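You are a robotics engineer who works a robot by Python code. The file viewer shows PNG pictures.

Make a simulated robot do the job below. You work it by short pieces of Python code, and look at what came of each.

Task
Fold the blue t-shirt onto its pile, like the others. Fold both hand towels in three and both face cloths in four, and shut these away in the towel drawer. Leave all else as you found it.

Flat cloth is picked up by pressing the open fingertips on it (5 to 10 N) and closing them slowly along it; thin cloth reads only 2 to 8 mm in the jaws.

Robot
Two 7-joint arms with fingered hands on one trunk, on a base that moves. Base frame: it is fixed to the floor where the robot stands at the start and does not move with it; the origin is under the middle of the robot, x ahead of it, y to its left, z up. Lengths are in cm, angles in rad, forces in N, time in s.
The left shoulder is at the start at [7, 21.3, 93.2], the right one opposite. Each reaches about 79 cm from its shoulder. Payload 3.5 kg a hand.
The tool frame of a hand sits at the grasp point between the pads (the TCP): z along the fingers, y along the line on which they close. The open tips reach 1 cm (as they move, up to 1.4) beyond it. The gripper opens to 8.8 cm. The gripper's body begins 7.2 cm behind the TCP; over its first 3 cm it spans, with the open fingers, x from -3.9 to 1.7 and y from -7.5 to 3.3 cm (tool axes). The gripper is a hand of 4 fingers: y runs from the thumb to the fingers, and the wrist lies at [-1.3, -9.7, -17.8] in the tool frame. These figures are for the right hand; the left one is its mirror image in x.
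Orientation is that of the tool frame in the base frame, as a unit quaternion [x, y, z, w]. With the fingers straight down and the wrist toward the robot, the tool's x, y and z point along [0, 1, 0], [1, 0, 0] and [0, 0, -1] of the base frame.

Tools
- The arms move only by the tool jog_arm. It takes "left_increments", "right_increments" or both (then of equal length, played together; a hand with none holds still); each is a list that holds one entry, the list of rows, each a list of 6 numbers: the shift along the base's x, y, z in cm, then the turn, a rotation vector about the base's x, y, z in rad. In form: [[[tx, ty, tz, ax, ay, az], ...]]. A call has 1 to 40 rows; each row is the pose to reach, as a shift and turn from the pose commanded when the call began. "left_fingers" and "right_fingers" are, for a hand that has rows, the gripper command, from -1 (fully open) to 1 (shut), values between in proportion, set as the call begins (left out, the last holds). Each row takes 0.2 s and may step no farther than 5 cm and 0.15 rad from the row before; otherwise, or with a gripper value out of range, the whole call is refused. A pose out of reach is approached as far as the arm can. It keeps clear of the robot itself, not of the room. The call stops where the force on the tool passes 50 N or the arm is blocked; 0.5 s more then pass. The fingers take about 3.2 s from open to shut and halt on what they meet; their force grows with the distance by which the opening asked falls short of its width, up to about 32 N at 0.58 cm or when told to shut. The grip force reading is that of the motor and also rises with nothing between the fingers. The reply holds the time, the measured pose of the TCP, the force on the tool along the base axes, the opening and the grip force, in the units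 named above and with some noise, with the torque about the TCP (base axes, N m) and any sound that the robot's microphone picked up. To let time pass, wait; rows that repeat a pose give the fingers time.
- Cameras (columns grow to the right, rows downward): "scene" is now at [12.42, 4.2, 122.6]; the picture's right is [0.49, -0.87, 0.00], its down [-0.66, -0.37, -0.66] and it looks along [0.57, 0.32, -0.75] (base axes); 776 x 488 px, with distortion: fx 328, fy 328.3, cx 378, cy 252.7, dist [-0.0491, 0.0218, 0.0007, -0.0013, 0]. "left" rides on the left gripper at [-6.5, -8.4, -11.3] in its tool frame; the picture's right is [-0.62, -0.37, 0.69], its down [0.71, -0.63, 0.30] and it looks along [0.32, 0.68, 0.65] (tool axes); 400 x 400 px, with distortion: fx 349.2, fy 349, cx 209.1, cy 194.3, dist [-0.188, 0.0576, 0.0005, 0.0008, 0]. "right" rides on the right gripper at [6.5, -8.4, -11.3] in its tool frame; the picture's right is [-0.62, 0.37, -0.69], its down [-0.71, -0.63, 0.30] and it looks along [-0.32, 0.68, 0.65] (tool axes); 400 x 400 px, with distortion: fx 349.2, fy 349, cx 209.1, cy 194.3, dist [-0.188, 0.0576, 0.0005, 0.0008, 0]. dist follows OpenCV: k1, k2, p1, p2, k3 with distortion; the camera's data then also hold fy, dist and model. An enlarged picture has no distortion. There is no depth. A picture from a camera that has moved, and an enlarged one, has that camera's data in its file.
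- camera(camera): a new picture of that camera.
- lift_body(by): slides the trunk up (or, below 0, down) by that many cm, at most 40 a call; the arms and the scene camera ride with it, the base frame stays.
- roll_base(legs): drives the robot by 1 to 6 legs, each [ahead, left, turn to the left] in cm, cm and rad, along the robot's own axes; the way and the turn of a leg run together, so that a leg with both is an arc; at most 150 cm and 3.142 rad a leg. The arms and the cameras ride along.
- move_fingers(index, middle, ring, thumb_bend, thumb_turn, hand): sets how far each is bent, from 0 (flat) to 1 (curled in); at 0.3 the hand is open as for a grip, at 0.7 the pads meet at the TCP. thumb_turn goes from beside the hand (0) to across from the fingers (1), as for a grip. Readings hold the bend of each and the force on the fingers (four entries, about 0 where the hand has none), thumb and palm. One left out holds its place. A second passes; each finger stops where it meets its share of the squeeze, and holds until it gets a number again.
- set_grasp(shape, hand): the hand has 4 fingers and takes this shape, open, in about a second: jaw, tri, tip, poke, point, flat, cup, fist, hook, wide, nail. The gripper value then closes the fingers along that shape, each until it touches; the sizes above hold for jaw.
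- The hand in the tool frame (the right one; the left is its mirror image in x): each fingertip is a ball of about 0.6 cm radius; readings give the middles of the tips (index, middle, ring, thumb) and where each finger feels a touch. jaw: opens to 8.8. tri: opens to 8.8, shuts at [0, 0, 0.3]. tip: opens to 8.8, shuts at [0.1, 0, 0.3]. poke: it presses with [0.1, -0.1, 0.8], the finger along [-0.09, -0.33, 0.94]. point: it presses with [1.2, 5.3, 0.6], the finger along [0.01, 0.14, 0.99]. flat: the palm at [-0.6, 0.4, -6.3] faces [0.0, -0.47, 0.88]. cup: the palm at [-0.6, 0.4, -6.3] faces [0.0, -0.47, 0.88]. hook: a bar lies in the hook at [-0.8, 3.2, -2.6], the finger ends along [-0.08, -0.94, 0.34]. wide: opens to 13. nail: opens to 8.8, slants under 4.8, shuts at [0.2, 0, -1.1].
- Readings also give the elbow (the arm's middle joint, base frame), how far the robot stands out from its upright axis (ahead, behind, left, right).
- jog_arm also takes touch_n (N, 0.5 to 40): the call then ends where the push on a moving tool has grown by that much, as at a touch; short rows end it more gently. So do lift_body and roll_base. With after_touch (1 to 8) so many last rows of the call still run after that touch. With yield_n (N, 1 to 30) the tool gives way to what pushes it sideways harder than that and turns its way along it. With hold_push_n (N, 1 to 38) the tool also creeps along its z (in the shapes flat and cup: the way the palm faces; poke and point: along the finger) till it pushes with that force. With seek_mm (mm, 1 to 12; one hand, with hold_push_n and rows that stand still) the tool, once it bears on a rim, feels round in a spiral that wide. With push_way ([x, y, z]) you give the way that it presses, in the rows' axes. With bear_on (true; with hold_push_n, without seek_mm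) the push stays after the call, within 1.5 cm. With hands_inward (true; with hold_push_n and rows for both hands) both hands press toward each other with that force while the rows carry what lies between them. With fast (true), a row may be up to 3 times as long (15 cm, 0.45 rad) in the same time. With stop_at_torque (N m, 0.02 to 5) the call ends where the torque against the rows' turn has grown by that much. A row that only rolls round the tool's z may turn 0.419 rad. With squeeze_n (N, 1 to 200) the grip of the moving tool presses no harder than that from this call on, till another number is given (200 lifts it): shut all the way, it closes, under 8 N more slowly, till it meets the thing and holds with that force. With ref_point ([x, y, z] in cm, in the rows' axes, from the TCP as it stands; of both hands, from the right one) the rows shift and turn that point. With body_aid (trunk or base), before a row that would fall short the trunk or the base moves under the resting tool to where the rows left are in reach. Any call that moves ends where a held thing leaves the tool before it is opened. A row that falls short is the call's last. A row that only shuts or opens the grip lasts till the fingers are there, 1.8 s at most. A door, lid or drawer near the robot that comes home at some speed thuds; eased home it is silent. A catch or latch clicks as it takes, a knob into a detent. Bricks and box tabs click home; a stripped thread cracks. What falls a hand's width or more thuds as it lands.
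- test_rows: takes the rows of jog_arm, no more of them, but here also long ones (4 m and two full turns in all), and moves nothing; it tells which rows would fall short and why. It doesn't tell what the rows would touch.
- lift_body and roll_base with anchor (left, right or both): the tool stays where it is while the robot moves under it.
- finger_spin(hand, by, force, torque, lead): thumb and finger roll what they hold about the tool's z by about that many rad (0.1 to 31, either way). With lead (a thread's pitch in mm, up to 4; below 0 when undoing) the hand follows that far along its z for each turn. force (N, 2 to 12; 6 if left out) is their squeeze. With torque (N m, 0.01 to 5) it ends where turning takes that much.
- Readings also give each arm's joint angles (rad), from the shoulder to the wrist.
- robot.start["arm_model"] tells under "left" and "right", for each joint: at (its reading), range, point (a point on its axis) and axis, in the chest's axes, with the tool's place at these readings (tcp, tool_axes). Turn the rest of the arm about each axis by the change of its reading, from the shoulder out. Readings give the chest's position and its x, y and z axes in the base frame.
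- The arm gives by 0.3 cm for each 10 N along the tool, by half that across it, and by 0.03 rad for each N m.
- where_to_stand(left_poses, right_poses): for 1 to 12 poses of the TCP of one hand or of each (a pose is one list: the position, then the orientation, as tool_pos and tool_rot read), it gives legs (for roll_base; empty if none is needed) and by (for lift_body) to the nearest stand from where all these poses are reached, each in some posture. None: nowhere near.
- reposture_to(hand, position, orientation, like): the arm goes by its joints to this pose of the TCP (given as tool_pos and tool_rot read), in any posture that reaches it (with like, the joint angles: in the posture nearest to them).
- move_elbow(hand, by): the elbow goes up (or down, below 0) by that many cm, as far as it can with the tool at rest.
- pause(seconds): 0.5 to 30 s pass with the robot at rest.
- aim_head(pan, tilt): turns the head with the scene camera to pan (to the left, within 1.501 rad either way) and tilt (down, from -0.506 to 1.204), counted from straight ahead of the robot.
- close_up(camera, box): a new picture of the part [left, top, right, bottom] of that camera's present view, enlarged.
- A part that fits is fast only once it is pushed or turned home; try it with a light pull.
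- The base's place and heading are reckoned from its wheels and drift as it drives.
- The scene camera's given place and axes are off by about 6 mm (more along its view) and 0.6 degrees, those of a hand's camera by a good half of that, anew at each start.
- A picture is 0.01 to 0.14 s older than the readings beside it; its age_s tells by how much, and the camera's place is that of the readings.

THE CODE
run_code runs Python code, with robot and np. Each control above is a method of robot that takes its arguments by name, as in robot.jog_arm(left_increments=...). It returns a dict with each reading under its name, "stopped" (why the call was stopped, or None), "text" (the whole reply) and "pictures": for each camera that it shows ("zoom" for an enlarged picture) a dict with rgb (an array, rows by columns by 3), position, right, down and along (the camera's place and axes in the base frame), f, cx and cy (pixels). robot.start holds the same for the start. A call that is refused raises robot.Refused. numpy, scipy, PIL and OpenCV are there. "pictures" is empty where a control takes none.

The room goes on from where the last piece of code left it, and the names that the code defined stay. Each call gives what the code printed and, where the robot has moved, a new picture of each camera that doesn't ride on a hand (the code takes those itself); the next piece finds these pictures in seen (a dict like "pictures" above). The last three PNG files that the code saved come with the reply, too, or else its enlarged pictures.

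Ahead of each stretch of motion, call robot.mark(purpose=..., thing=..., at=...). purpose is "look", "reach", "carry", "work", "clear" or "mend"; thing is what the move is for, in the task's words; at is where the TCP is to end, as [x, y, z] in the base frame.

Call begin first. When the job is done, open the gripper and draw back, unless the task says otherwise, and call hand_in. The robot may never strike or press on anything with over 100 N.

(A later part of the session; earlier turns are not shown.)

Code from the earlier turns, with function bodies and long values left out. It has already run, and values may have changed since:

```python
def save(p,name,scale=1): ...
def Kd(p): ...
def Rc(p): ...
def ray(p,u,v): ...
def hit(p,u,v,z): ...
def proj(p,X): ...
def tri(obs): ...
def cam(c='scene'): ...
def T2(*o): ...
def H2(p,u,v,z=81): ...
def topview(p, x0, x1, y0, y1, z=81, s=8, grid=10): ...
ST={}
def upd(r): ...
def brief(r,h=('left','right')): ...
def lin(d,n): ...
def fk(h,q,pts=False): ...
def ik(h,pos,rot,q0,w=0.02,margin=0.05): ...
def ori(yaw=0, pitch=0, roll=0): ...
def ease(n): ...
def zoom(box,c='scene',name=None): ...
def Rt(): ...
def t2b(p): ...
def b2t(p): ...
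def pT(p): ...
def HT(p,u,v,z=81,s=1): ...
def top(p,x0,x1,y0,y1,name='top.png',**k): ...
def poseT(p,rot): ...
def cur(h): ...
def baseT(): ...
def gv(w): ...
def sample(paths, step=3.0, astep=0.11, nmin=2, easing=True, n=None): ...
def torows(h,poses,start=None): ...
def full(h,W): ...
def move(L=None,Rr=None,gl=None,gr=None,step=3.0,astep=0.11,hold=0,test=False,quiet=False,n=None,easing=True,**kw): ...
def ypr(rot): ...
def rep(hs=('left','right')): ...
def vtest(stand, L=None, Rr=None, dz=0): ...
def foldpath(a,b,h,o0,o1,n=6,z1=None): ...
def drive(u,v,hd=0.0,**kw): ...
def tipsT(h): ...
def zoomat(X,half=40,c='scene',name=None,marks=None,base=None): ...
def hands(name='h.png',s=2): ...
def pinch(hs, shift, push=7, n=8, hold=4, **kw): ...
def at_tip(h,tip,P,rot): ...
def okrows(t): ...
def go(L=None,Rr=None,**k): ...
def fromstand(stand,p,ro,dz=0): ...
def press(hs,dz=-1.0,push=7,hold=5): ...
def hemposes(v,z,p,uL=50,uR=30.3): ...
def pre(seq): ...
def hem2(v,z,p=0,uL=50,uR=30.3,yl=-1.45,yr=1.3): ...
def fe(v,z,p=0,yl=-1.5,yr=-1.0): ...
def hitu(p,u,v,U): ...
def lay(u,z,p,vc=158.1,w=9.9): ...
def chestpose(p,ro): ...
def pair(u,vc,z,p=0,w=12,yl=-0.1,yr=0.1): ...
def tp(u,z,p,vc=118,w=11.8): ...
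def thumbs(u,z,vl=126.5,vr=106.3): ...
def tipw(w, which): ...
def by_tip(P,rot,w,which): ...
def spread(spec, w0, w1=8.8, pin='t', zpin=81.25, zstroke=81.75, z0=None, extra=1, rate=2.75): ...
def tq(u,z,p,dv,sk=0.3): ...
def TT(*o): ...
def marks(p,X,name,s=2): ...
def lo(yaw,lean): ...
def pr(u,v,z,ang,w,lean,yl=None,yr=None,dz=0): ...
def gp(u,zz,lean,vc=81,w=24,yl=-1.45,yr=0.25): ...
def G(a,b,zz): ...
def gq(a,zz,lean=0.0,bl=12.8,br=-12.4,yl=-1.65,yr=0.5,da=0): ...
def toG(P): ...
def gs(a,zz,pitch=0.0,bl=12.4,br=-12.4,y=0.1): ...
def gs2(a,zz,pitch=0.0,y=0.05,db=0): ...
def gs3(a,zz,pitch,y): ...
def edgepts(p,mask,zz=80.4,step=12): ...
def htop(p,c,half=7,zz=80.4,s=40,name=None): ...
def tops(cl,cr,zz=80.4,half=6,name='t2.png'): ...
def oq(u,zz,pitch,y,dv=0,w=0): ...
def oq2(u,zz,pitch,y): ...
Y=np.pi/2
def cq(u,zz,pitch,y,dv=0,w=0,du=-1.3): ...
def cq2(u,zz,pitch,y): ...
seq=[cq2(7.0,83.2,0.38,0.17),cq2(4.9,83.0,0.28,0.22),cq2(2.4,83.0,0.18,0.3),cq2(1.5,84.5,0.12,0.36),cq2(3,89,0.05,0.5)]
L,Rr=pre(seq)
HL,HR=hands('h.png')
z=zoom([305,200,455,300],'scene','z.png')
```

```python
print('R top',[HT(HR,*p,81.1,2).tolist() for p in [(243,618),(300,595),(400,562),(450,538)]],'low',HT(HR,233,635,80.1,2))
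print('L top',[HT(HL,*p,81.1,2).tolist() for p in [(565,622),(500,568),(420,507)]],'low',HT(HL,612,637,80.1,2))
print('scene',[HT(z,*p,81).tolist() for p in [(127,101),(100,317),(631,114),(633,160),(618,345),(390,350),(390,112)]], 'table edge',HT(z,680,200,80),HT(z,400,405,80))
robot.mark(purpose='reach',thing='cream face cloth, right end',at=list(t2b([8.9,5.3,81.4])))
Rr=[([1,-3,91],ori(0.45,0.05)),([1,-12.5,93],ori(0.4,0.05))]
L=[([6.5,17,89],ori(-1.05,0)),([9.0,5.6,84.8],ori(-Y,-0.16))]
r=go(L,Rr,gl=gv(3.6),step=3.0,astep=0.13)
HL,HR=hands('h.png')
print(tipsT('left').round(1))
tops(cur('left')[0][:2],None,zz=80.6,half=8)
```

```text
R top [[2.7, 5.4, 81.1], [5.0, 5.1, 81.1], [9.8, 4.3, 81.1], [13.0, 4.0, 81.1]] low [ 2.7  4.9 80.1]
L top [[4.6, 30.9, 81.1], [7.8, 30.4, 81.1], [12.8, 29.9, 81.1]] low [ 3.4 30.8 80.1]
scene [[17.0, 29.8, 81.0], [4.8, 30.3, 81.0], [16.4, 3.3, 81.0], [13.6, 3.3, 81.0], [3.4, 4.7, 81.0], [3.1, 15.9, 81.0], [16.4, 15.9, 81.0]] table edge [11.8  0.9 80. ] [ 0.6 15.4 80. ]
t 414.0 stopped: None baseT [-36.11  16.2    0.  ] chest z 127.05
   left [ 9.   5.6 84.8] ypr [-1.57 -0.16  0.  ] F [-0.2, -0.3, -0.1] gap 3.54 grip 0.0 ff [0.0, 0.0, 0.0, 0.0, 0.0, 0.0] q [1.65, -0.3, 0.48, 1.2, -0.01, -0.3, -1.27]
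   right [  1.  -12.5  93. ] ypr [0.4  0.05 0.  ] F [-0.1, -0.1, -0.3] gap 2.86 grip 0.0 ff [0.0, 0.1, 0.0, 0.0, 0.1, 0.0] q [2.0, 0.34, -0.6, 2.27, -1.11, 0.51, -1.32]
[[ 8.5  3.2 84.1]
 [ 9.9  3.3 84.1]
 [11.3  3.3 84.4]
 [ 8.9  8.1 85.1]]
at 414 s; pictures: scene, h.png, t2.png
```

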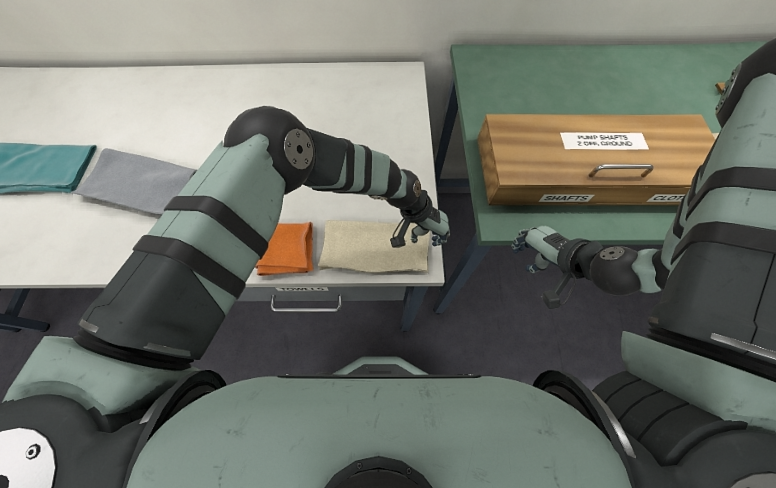

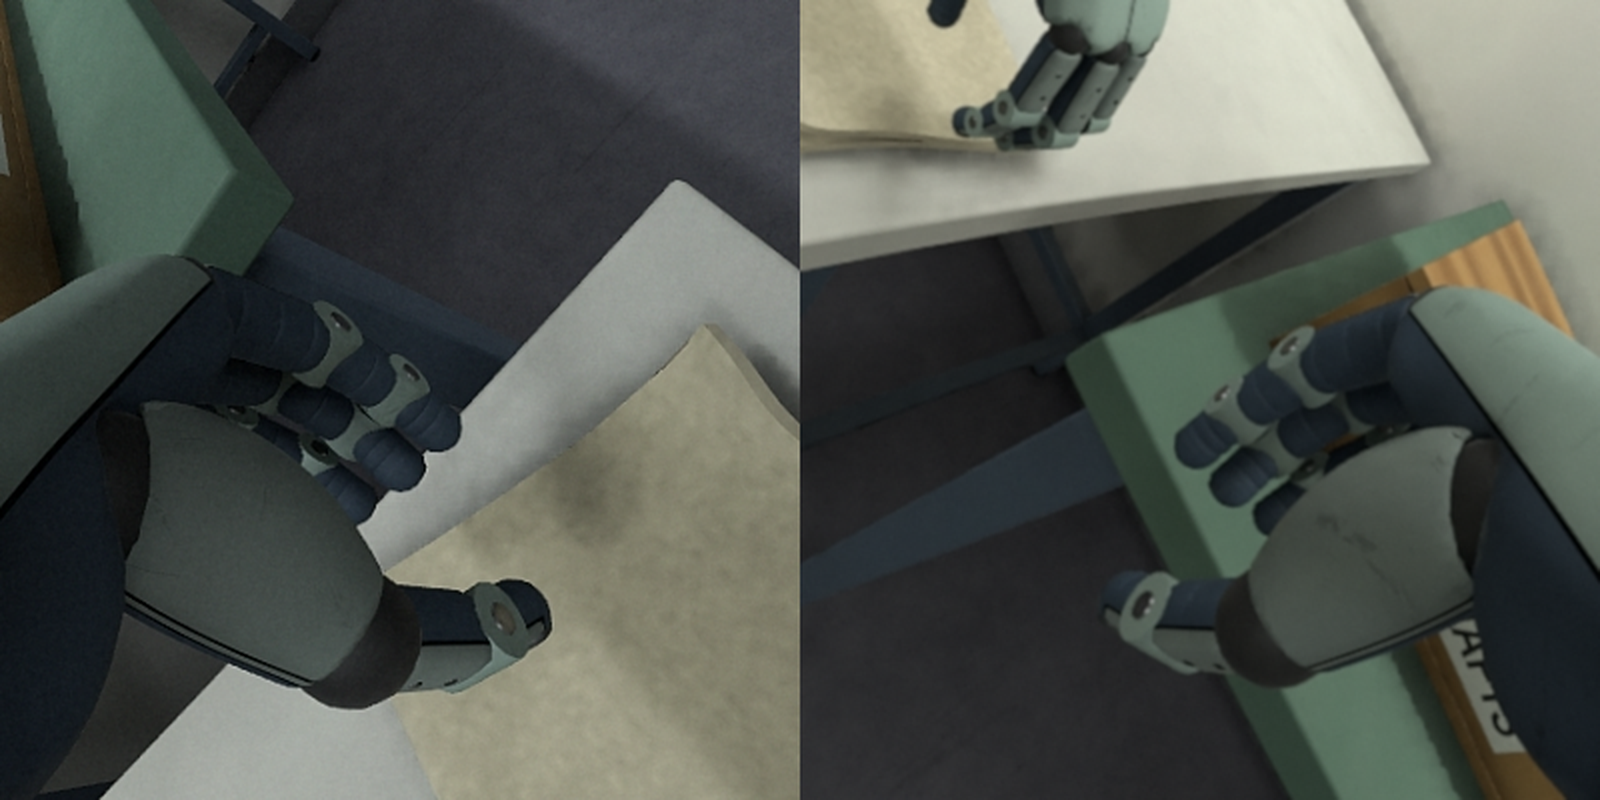

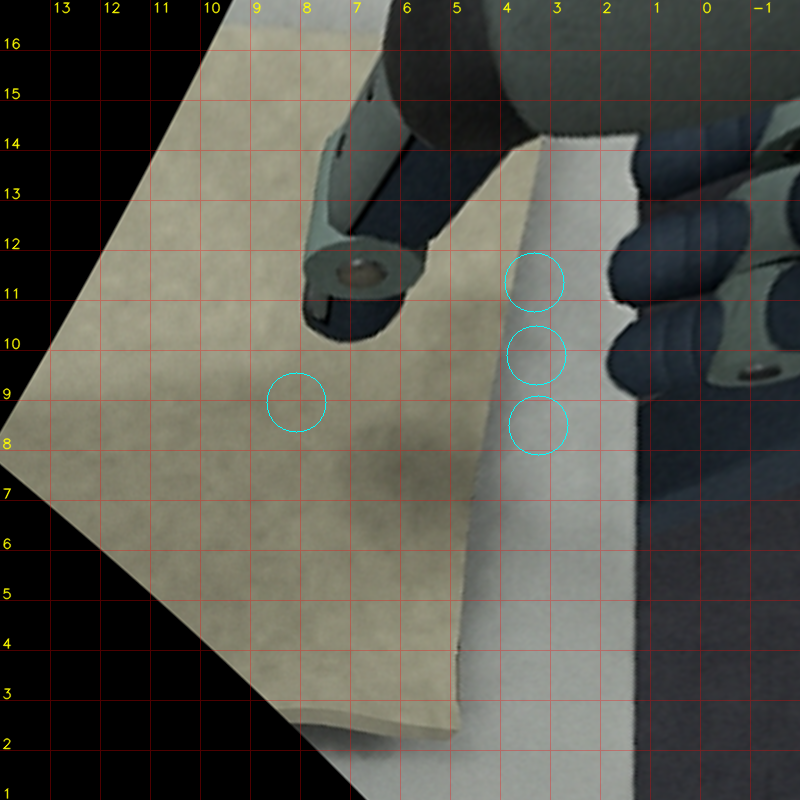

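```python
r=go(L=[([9.2,5.65,82.3],ori(-1.68,-0.16))],step=1.3)
press(['left'],dz=-0.7,push=7,hold=4)
print(tipsT('left').round(1))
HL0,HR0=hands('h1.png')
pinch(['left'],{'left':(0.1,1.0)},push=6.5,n=7,hold=5,squeeze_n=18)
print(ST['left_fingertips'])
HL,HR=hands('h.png')
```

```text
t 415.1 stopped: None baseT [-36.11  16.2    0.  ] chest z 127.07
   left [ 9.1  5.6 82.3] ypr [-1.68 -0.16 -0.  ] F [0.0, 0.1, 0.2] gap 3.54 grip 0.0 ff [0.0, 0.1, 0.0, 0.1, 0.0, 0.0] q [1.54, -0.32, 0.42, 1.05, -0.06, -0.4, -1.37]
t 416.6 stopped: None baseT [-36.11  16.2    0.  ] chest z 127.05
   left [ 9.1  5.5 81.4] ypr [-1.68 -0.15 -0.  ] F [-0.6, -0.2, 8.5] gap 3.62 grip 0.0 ff [6.3, 1.9, 0.0, 0.0, 0.1, 0.0] q [1.51, -0.33, 0.4, 1.0, -0.07, -0.41, -1.38]
  >> left_mean force: [-0.37, -0.68, 9.01]
  >> left_touch: [[-0.78, 2.44, 0.92], [0.65, 2.3, 0.96], -, -]
  >> right_mean force: [0.18, -0.04, -0.2]
[[ 8.5  3.4 80.9]
 [ 9.9  3.1 80.8]
 [11.2  3.  81. ]
 [ 9.4  8.  81.7]]
t 419.5 stopped: None baseT [-36.11  16.2    0.  ] chest z 127.04
   left [ 9.3  6.6 81.4] ypr [-1.68 -0.16 -0.  ] F [-0.5, 0.1, 5.7] gap 0.0 grip 18.2 ff [0.1, 0.0, 0.1, 0.0, 0.1, 0.0] q [1.52, -0.31, 0.39, 1.03, -0.08, -0.4, -1.38]
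  >> left_mean force: [-0.1, -0.17, 6.6]
  >> right_mean force: [0.2, 0.06, -0.25]
[[-0.57, 0.31, 0.36], [1.05, 0.34, 0.27], [2.24, -0.11, 0.01], [0.04, -1.17, 0.36]]
at 420 s; pictures: scene, h1.png, h.png
```

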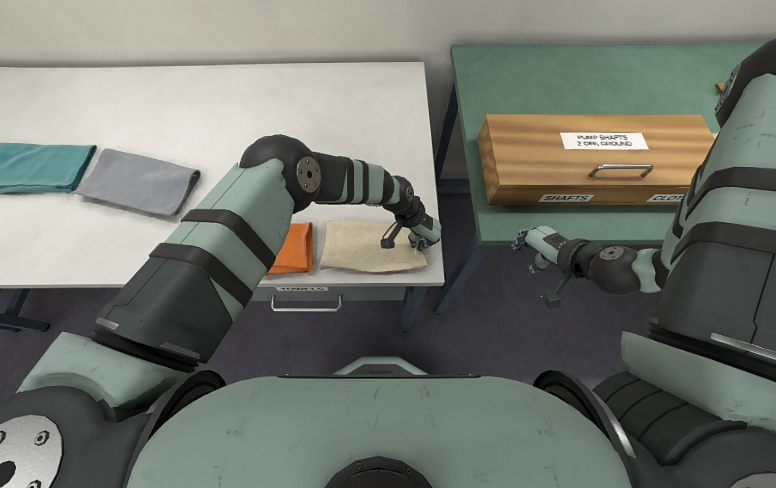

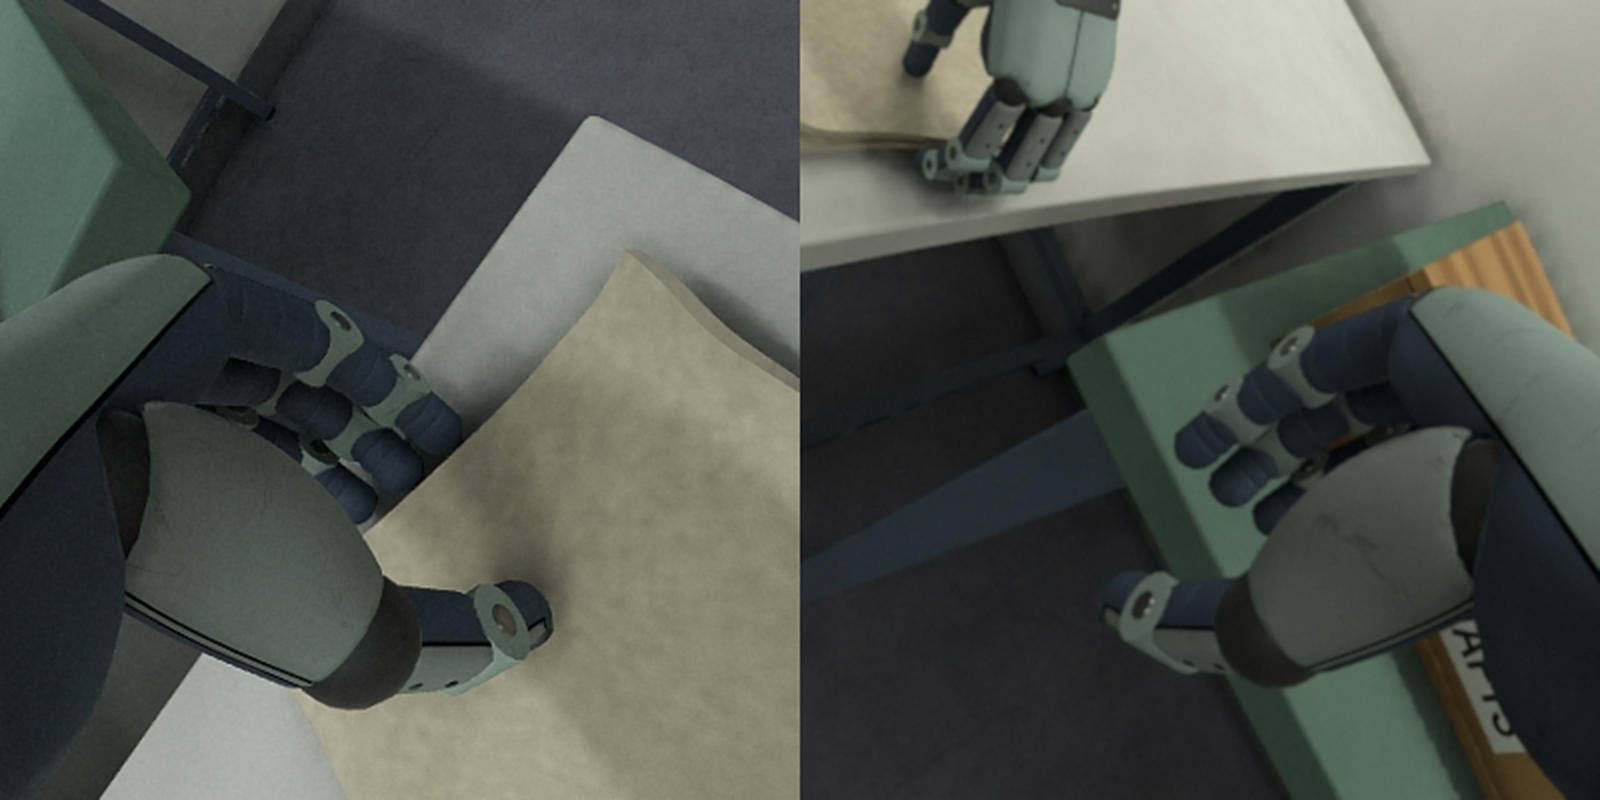

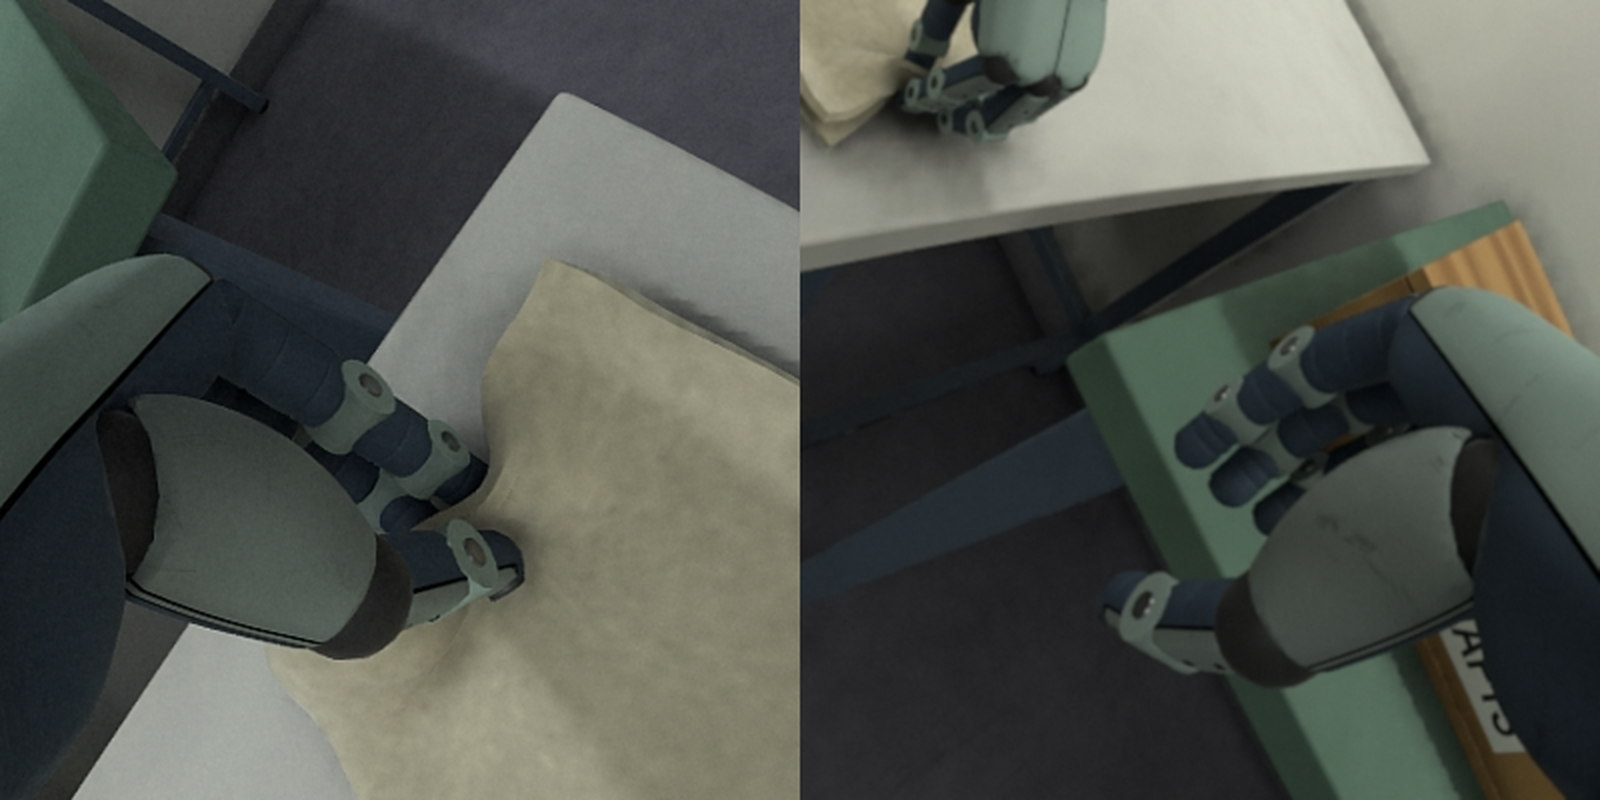

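```python
L=[([9.35,5.2,82.6],ori(-1.66,-0.15)),([9.45,3.9,84.4],ori(-1.64,-0.1)),([9.6,6.5,88.0],ori(-1.62,0.05)),([9.8,10.6,89.9],ori(-1.6,0.2)),([10.0,15,90],ori(-1.6,0.36)),([10.2,19,88.3],ori(-1.6,0.52)),([10.3,21.5,85.6],ori(-1.6,0.64))]
robot.mark(purpose='work',thing='cream face cloth, second fold',at=list(t2b(L[-1][0])))
r=go(L=L,step=1.8)
print(ST['left_fingertips'])
HL,HR=hands('h.png')
z=zoom([290,195,440,295],'scene','z.png')
```

```text
t 424.1 stopped: None baseT [-36.11  16.2    0.  ] chest z 127.07
   left [10.2 21.7 85.4] ypr [-1.6   0.64 -0.  ] F [-0.1, -0.2, -0.2] gap 0.0 grip 18.5 ff [0.0, 0.1, 0.0, 0.0, 0.1, 0.1] q [1.18, 0.41, 0.64, 0.96, -0.92, -0.77, -1.57]
[[-0.59, 0.61, 0.41], [0.76, 0.53, 0.46], [2.24, -0.11, 0.01], [-0.05, -1.05, 0.2]]
at 424 s; pictures: scene, h.png, z.png
```

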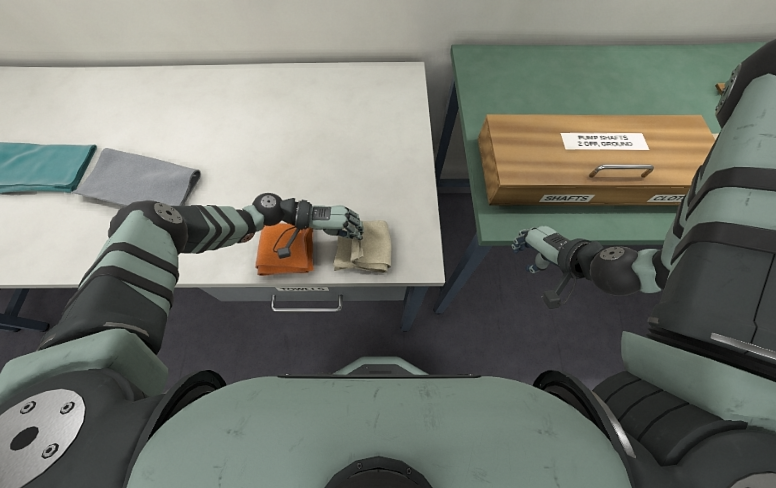

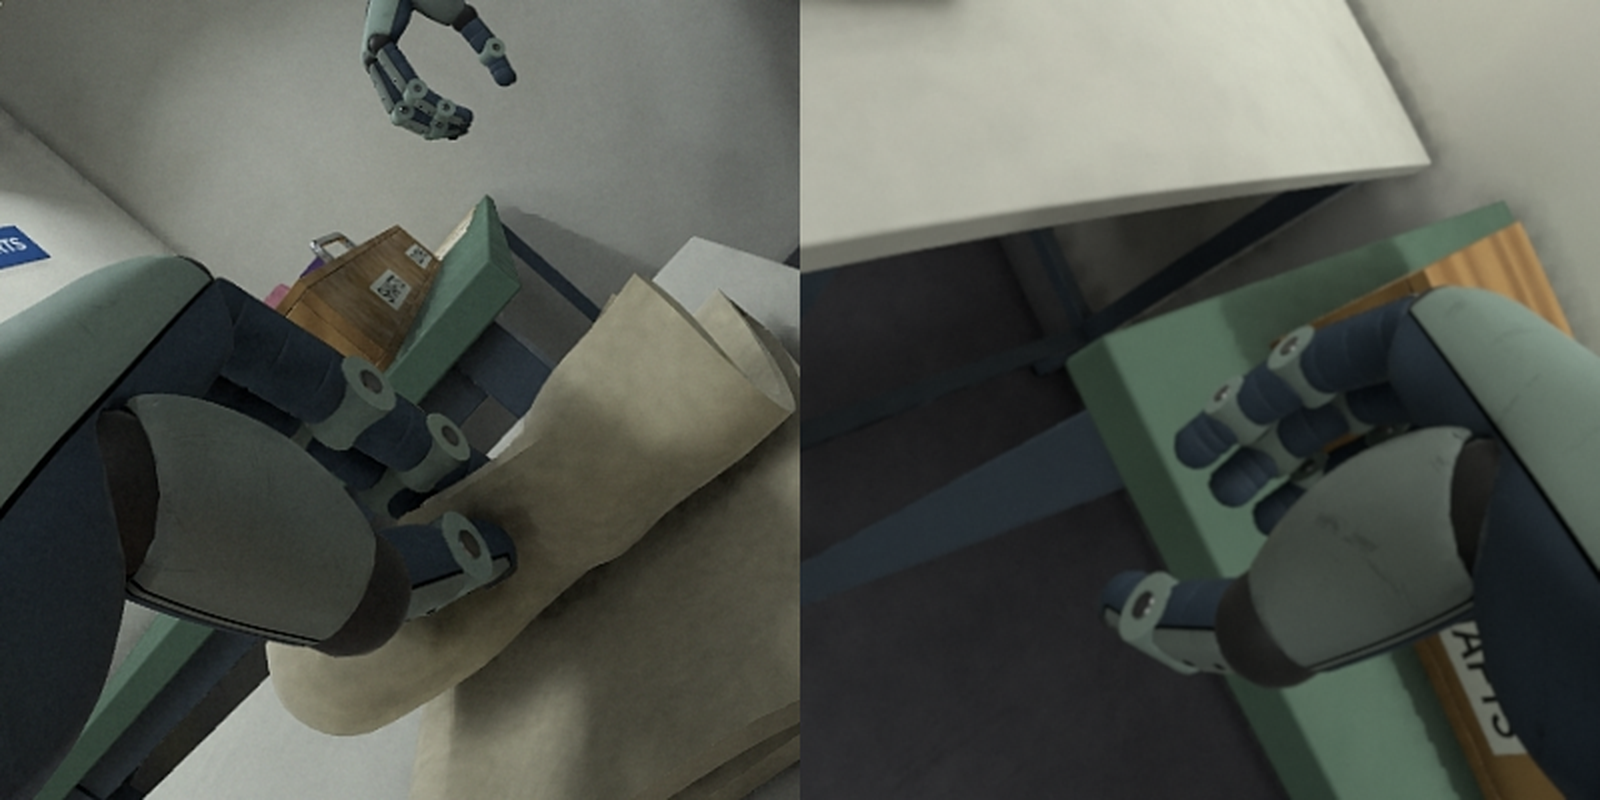

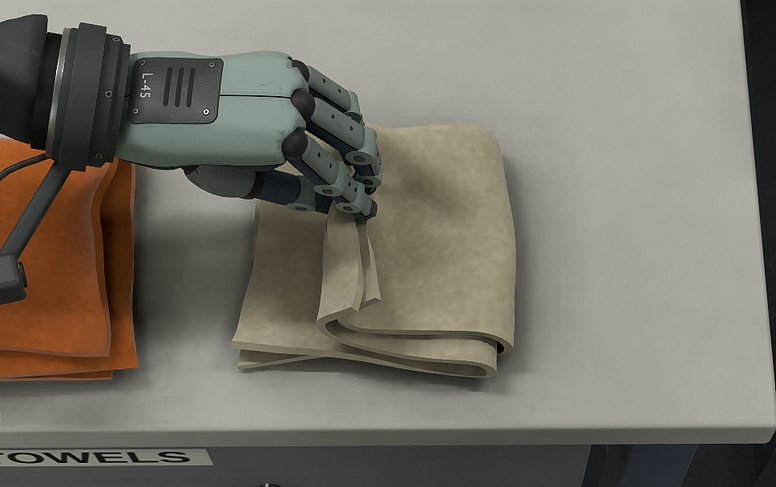

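```python
print([HT(z,*p,82).tolist() for p in [(495,130),(515,240),(514,345),(497,372)]],[HT(z,*p,80.9).tolist() for p in [(233,343),(256,205)]],HT(z,238,370,80.1))
r=go(L=[([10.2,23.4,84.3],ori(-1.6,0.76))],step=0.9,astep=0.05)
HL,HR=hands('h.png')
z=zoom([290,195,440,295],'scene','z.png')
```

```text
[[16.2, 14.3, 82.0], [9.9, 13.3, 82.0], [4.2, 13.5, 82.0], [2.8, 14.3, 82.0]] [[4.7, 27.3, 80.9], [12.3, 26.6, 80.9]] [ 3.6 27.1 80.1]
t 425.8 stopped: None baseT [-36.11  16.2    0.  ] chest z 127.07
   left [10.1 23.4 84.3] ypr [-1.6   0.76  0.01] F [-0.1, -0.3, -0.6] gap 0.0 grip 18.0 ff [0.0, 0.0, 0.0, 0.0, 0.0, 0.0] q [0.93, 0.42, 0.97, 0.69, -0.96, -1.05, -1.54]
at 426 s; pictures: scene, h.png, z.png
```

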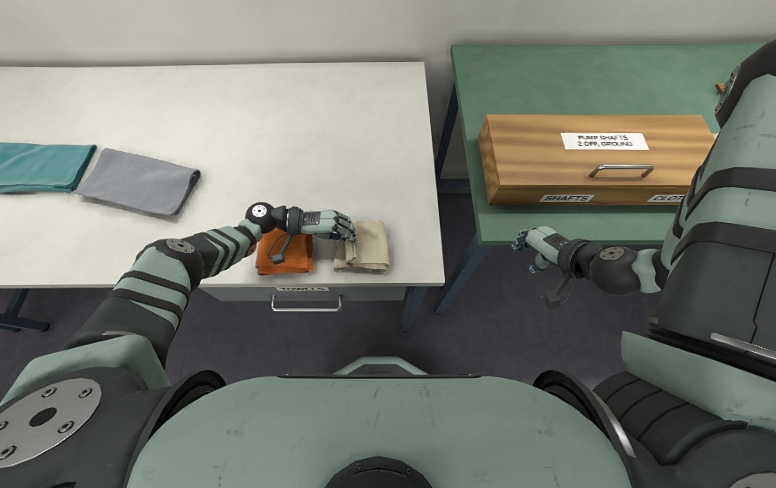

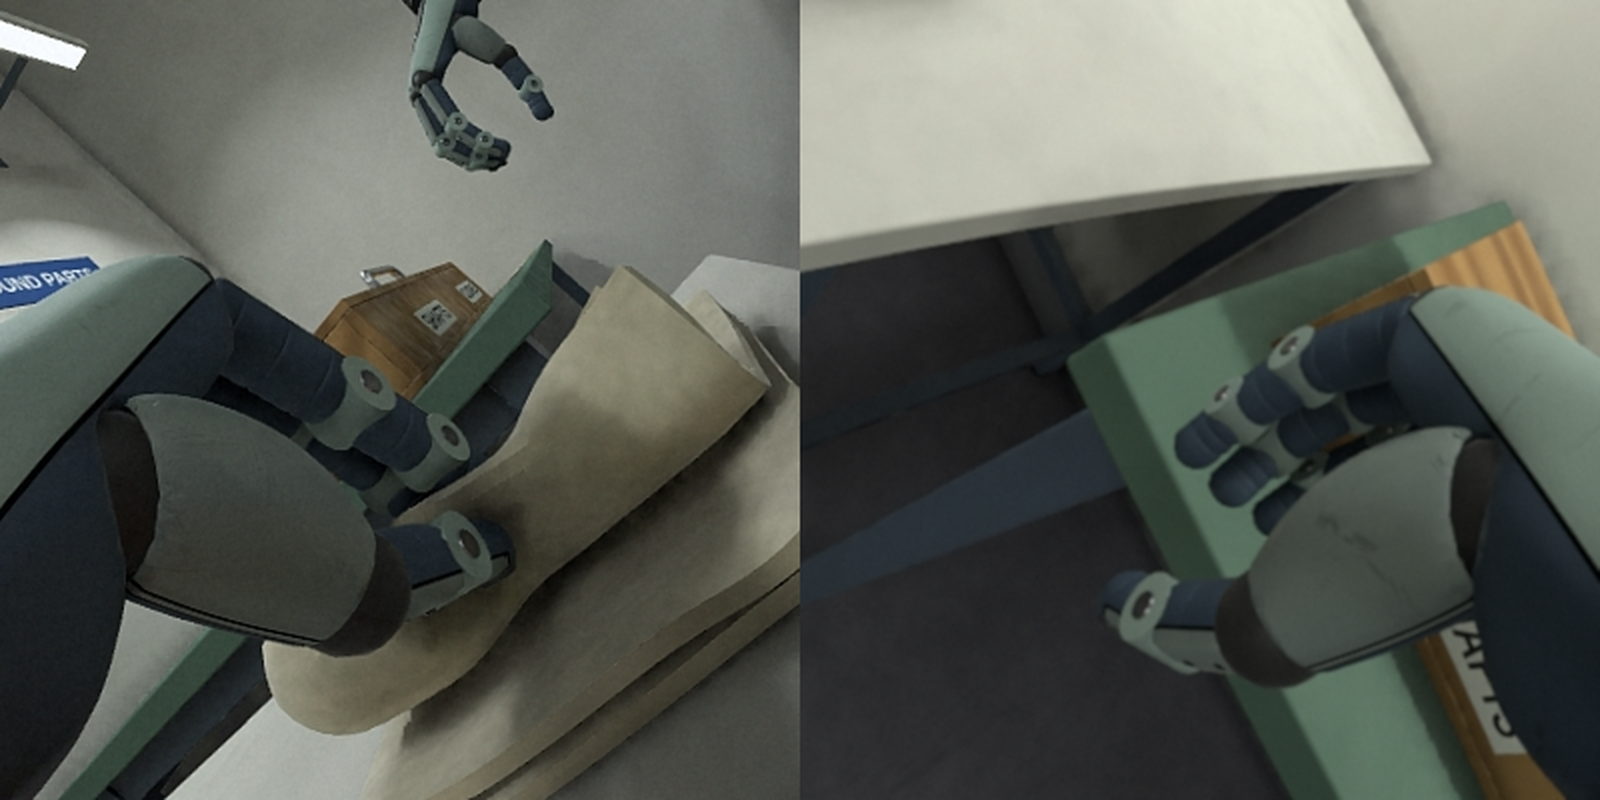

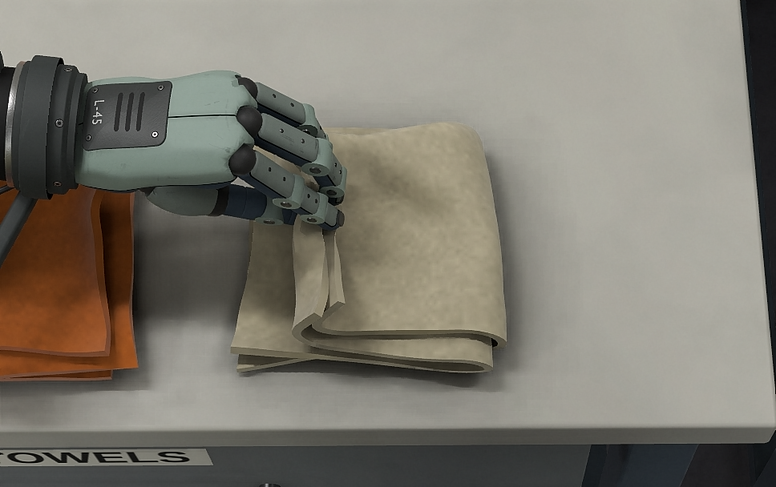

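```python
robot.mark(purpose='clear',thing='cream face cloth',at=list(t2b([6.5,30.5,88])))
L=[([10.0,22.9,84.4],ori(-1.6,0.66)),([9.2,23.3,84.3],ori(-1.6,0.5)),([7.8,25.5,84.1],ori(-1.6,0.3)),([6.8,27.8,83.9],ori(-1.58,0.12)),([6.3,29.3,84.2],ori(-1.5,0.03)),([6.5,30.5,88.5],ori(-1.25,0.03))]
r=go(L=L,gl=gv(3.0),step=1.2,n=15)
HL,HR=hands('h.png')
z=zoom([290,195,440,295],'scene','z.png')
```

```text
t 429.4 stopped: None baseT [-36.11  16.2    0.  ] chest z 127.07
   left [ 6.5 30.5 88.6] ypr [-1.25  0.03 -0.  ] F [-0.2, -0.1, -0.1] gap 3.07 grip 0.0 ff [0.1, 0.1, 0.0, 0.0, 0.1, 0.0] q [1.91, 0.34, 0.06, 1.86, -0.51, -0.02, -1.54]
at 429 s; pictures: scene, h.png, z.png
```

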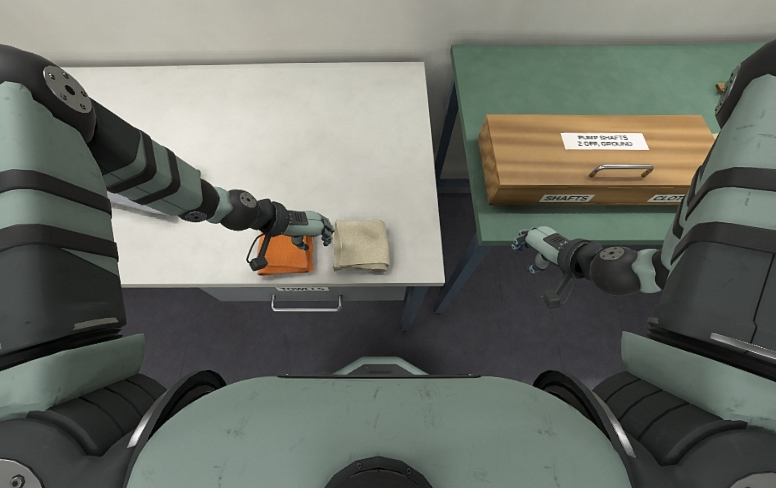

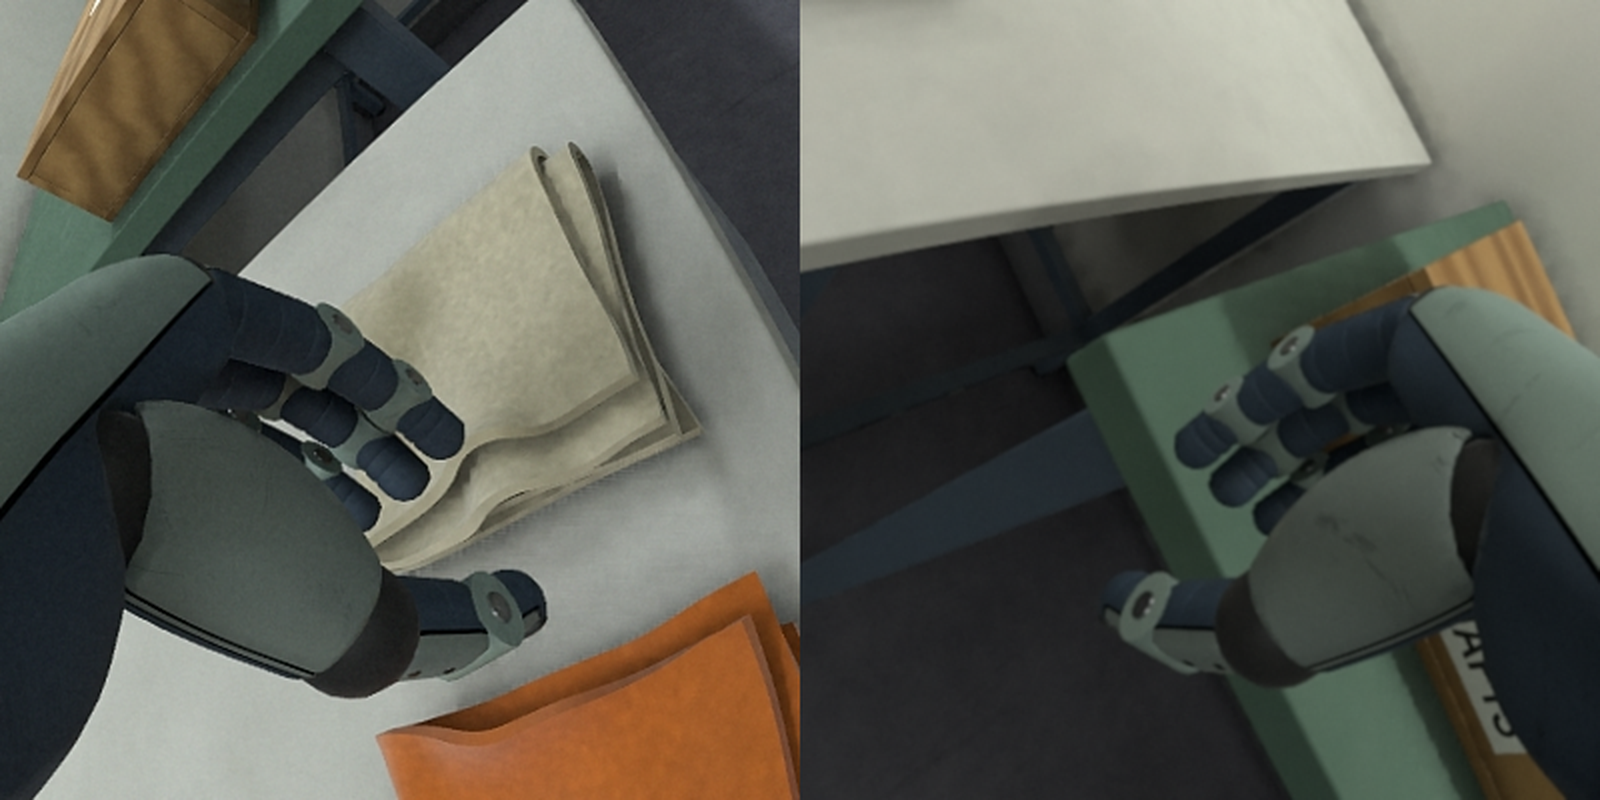

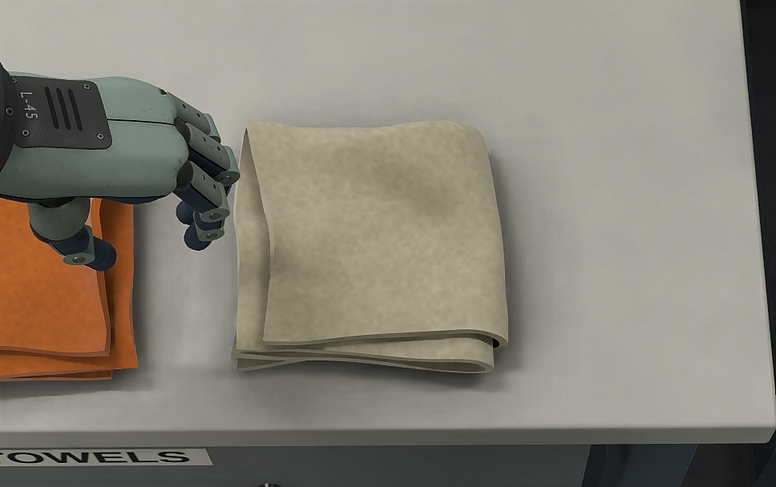

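```python
S=cam('scene')
ZD=zoom([190,260,440,340],'scene','z.png')
import copy
Sa=dict(S); Sa['position']=list(np.array(S['position'])+Rt()@np.array([-0.61,30.52,0.05]))
def T2(pa,pb): return TT((Sa,2*pa[0],2*pa[1]),(S,2*pb[0],2*pb[1]))
print('bar L',T2((385.5,307),(272,310)),'bar R',T2((455,307),(341,310)))
print('post L',T2((386,293),(274,296)),'post R',T2((453,293),(340,296)))
print('front low L',T2((325,299),(220,301.5)),'R',T2((510,297),(403,300)))
print('table corner',T2((568,279),(444,283)))
print([ (k,ST[k]) for k in ST if 'stand' in k or 'elbow' in k])
```

```text
bar L (array([-2.9, 45. , 67.9]), array([0.18, 0.18])) bar R (array([-3. , 26.4, 68.4]), array([0.14, 0.14]))
post L (array([ 0.9, 44.9, 68.2]), array([0.19, 0.19])) post R (array([ 0.7, 26.7, 69.1]), array([0.15, 0.15]))
front low L (array([ 0.8, 62.3, 62.5]), array([0.17, 0.17])) R (array([ 0.9,  9.5, 64.8]), array([0.14, 0.14]))
table corner (array([ 0.9,  0.7, 79.8]), array([0.21, 0.21]))
[('left_elbow', [47.19, 57.1, 133.59]), ('right_elbow', [52.5, -6.2, 136.09]), ('stands out', [47.0, 26.0, 37.0, 45.0])]
at 429 s; pictures: z.png
```

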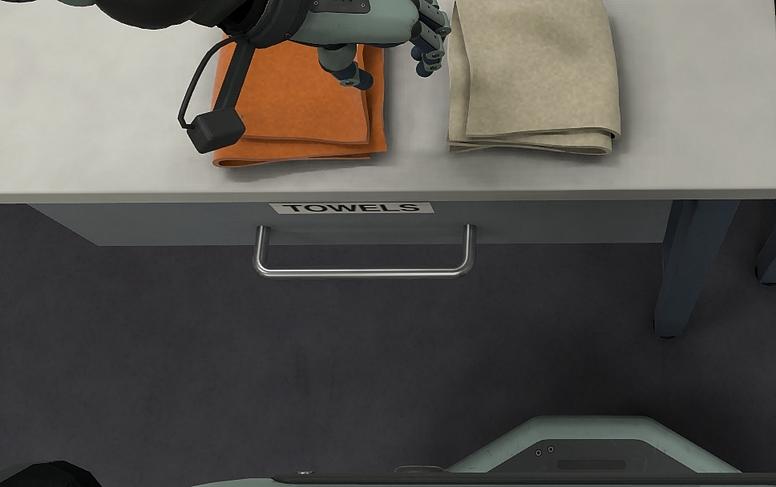

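```python
for hand,vs in (('L',22),('R',50)):
  for ub in (-62,-68,-74):
    for dz in (-8,-18):
        for pt in (0.6,0.9):
            W=[([-12,35.7,80],ori(0,pt)),([-3.3,35.7,68.7],ori(0,pt)),([-20,35.7,68.7],ori(0,pt)),([-30,35.7,68.7],ori(0,pt)),([-38,35.7,68.7],ori(0,pt))]
            if hand=='L': print(hand,ub,dz,pt,vtest((ub,vs,0),L=W,dz=dz)[0][:150])
print(robot.start['arm_model']['left'])
```

```text
L -62 -8 0.6 every row is in reach
L -62 -8 0.9 every row is in reach
L -62 -18 0.6 left hand would fall short: row 5 (row 5: joint 5, 7 at its end (1 is at the shoulder); short by 6.1 cm and 0.017 rad; the last pose is in reach with 
L -62 -18 0.9 every row is in reach
L -68 -8 0.6 every row is in reach
L -68 -8 0.9 left hand would fall short: row 2 (row 2: the arm is stretched; short by 1.8 cm and 0.0 rad; another posture of the arm reaches the last pose; with bo
L -68 -18 0.6 every row is in reach
L -68 -18 0.9 every row is in reach
L -74 -8 0.6 left hand would fall short: row 2 (row 2: the arm is stretched; short by 2.8 cm and 0.0 rad; another posture of the arm reaches the last pose; with bo
L -74 -8 0.9 left hand would fall short: row 2, 3, 5 (row 2: the arm is stretched; short by 5.7 cm and 0.0 rad; another posture of the arm reaches the last pose; w
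L -74 -18 0.6 every row is in reach
L -74 -18 0.9 every row is in reach
{'at': [2.72411, -0.05306, -1.59506, 2.29005, -1.26117, -0.39951, -0.74211], 'range': [[-1.15192, 2.96706], [-0.40143, 2.56563], [-2.56563, 2.56563], [0.03491, 2.51327], [-1.46608, 1.46608], [-2.00713, 2.00713], [-3.00197, 3.00197]], 'point': [[6.79, 14.4, 0.05], [6.79, 21.15, 0.06], [10.35, 20.66, 8.15], [18.67, 22.43, 27.2], [13.65, 41.65, 16.96], [19.37, 43.55, 12.96], [22.73, 43.57, 8.61]], 'axis': [[0.0, -1.0, -0.0015], [-0.915, -0.0006, 0.4034], [-0.4028, 0.0544, -0.9137], [-0.9153, -0.0249, 0.4021], [0.3025, 0.6167, 0.7267], [0.5322, -0.7418, 0.408], [-0.6109, -0.0028, 0.7917]], 'slides': [False, False, False, False, False, False, False], 'tcp': [29.25, 42.37, -4.72], 'tool_axes': [[0.004, 1.0, 0.0066], [0.9999, -0.0041, 0.0113], [0.0114, 0.0065, -0.9999]]}
at 429 s; pictures: scene
```

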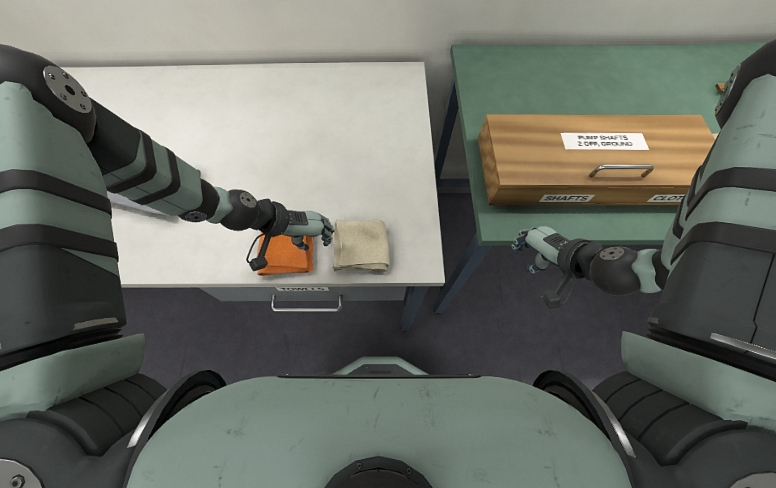

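```python
robot.mark(purpose='reach',thing='towel drawer handle',at=list(t2b([-3.0,35.7,68.6])))
r=drive(-64,23,0.0)
r=upd(robot.lift_body(by=-10)); rep()
S2=cam('scene')
ro=ori(0,0.75)
L=[([-15,37,76],ori(-0.5,0.4)),([-8.3,36,73.2],ro)]
t=move(L,test=True,step=2.5,astep=0.13)
print(vtest(tuple(baseT()),L=L+[([-3,35.7,68.6],ro),([-20,35.7,68.6],ro),([-30,35.7,68.6],ro),([-38,35.7,68.6],ro)]))
```

```text
t 431.8 stopped: None baseT [-64.01  22.82   0.  ] chest z 127.08
   left [-21.6  37.1  88.7] ypr [-1.25  0.03 -0.  ] F [0.2, -0.4, -0.2] gap 3.07 grip 0.1 ff [0.0, 0.0, 0.0, 0.0, 0.1, 0.0] q [1.91, 0.33, 0.06, 1.86, -0.51, -0.02, -1.54]
   right [-27.2  -5.8  93. ] ypr [0.4  0.05 0.  ] F [0.2, -0.2, -0.3] gap 2.86 grip 0.2 ff [0.1, 0.0, 0.1, 0.0, 0.0, 0.0] q [2.0, 0.34, -0.6, 2.26, -1.11, 0.51, -1.32]
t 433.6 stopped: None baseT [-64.02  22.84   0.  ] chest z 116.99
   left [-21.5  37.1  78.7] ypr [-1.25  0.03 -0.  ] F [-0.2, -0.2, -0.1] gap 3.07 grip 0.0 ff [0.0, 0.0, 0.0, 0.0, 0.0, 0.1] q [1.92, 0.33, 0.06, 1.86, -0.51, -0.02, -1.54]
   right [-27.1  -5.8  83. ] ypr [0.4  0.05 0.  ] F [0.2, -0.2, -0.3] gap 2.86 grip 0.0 ff [0.1, 0.0, 0.0, 0.0, 0.0, 0.0] q [2.0, 0.34, -0.6, 2.27, -1.11, 0.5, -1.32]
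14 rows: ['every row is in reach']
['every row is in reach']
at 434 s; pictures: scene
```

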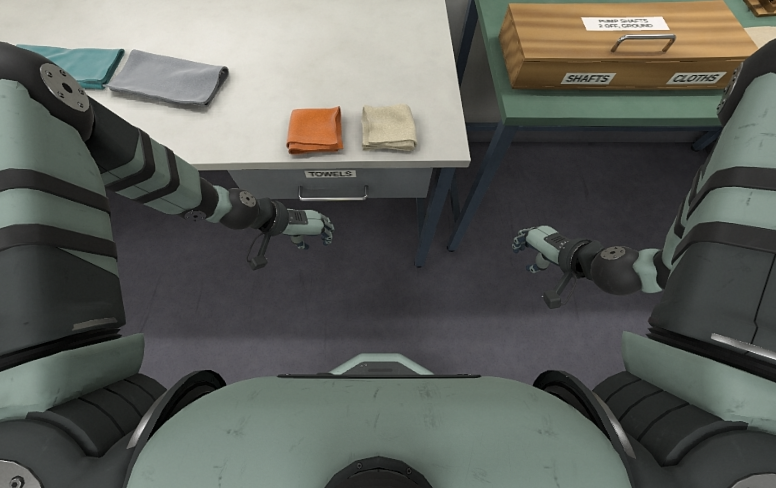

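```python
ZD2=zoom([215,140,455,230],'scene','z.png')
r=move(L,gl=gv(4.5),step=2.5,astep=0.13)
HL=cam('left'); save(HL,'h.png',2)
print(TT((S2,2*299,2*198.5),(S,2*272,2*310)),TT((S2,2*366,2*198.5),(S,2*341,2*310)))
```

```text
t 437.2 stopped: None baseT [-64.02  22.84   0.  ] chest z 116.99
   left [-8.3 36.  73.1] ypr [-0.01  0.75  0.01] F [-0.2, -0.3, -0.8] gap 4.3 grip 0.1 ff [0.1, 0.0, 0.0, 0.0, 0.0, 0.1] q [1.08, 0.27, 0.51, 1.24, -1.18, 1.16, -1.59]
(array([-3.5, 44.5, 69.5]), array([0.05, 0.05])) (array([-3.3, 26.4, 69.2]), array([0.11, 0.11]))
at 437 s; pictures: scene, z.png, h.png
```

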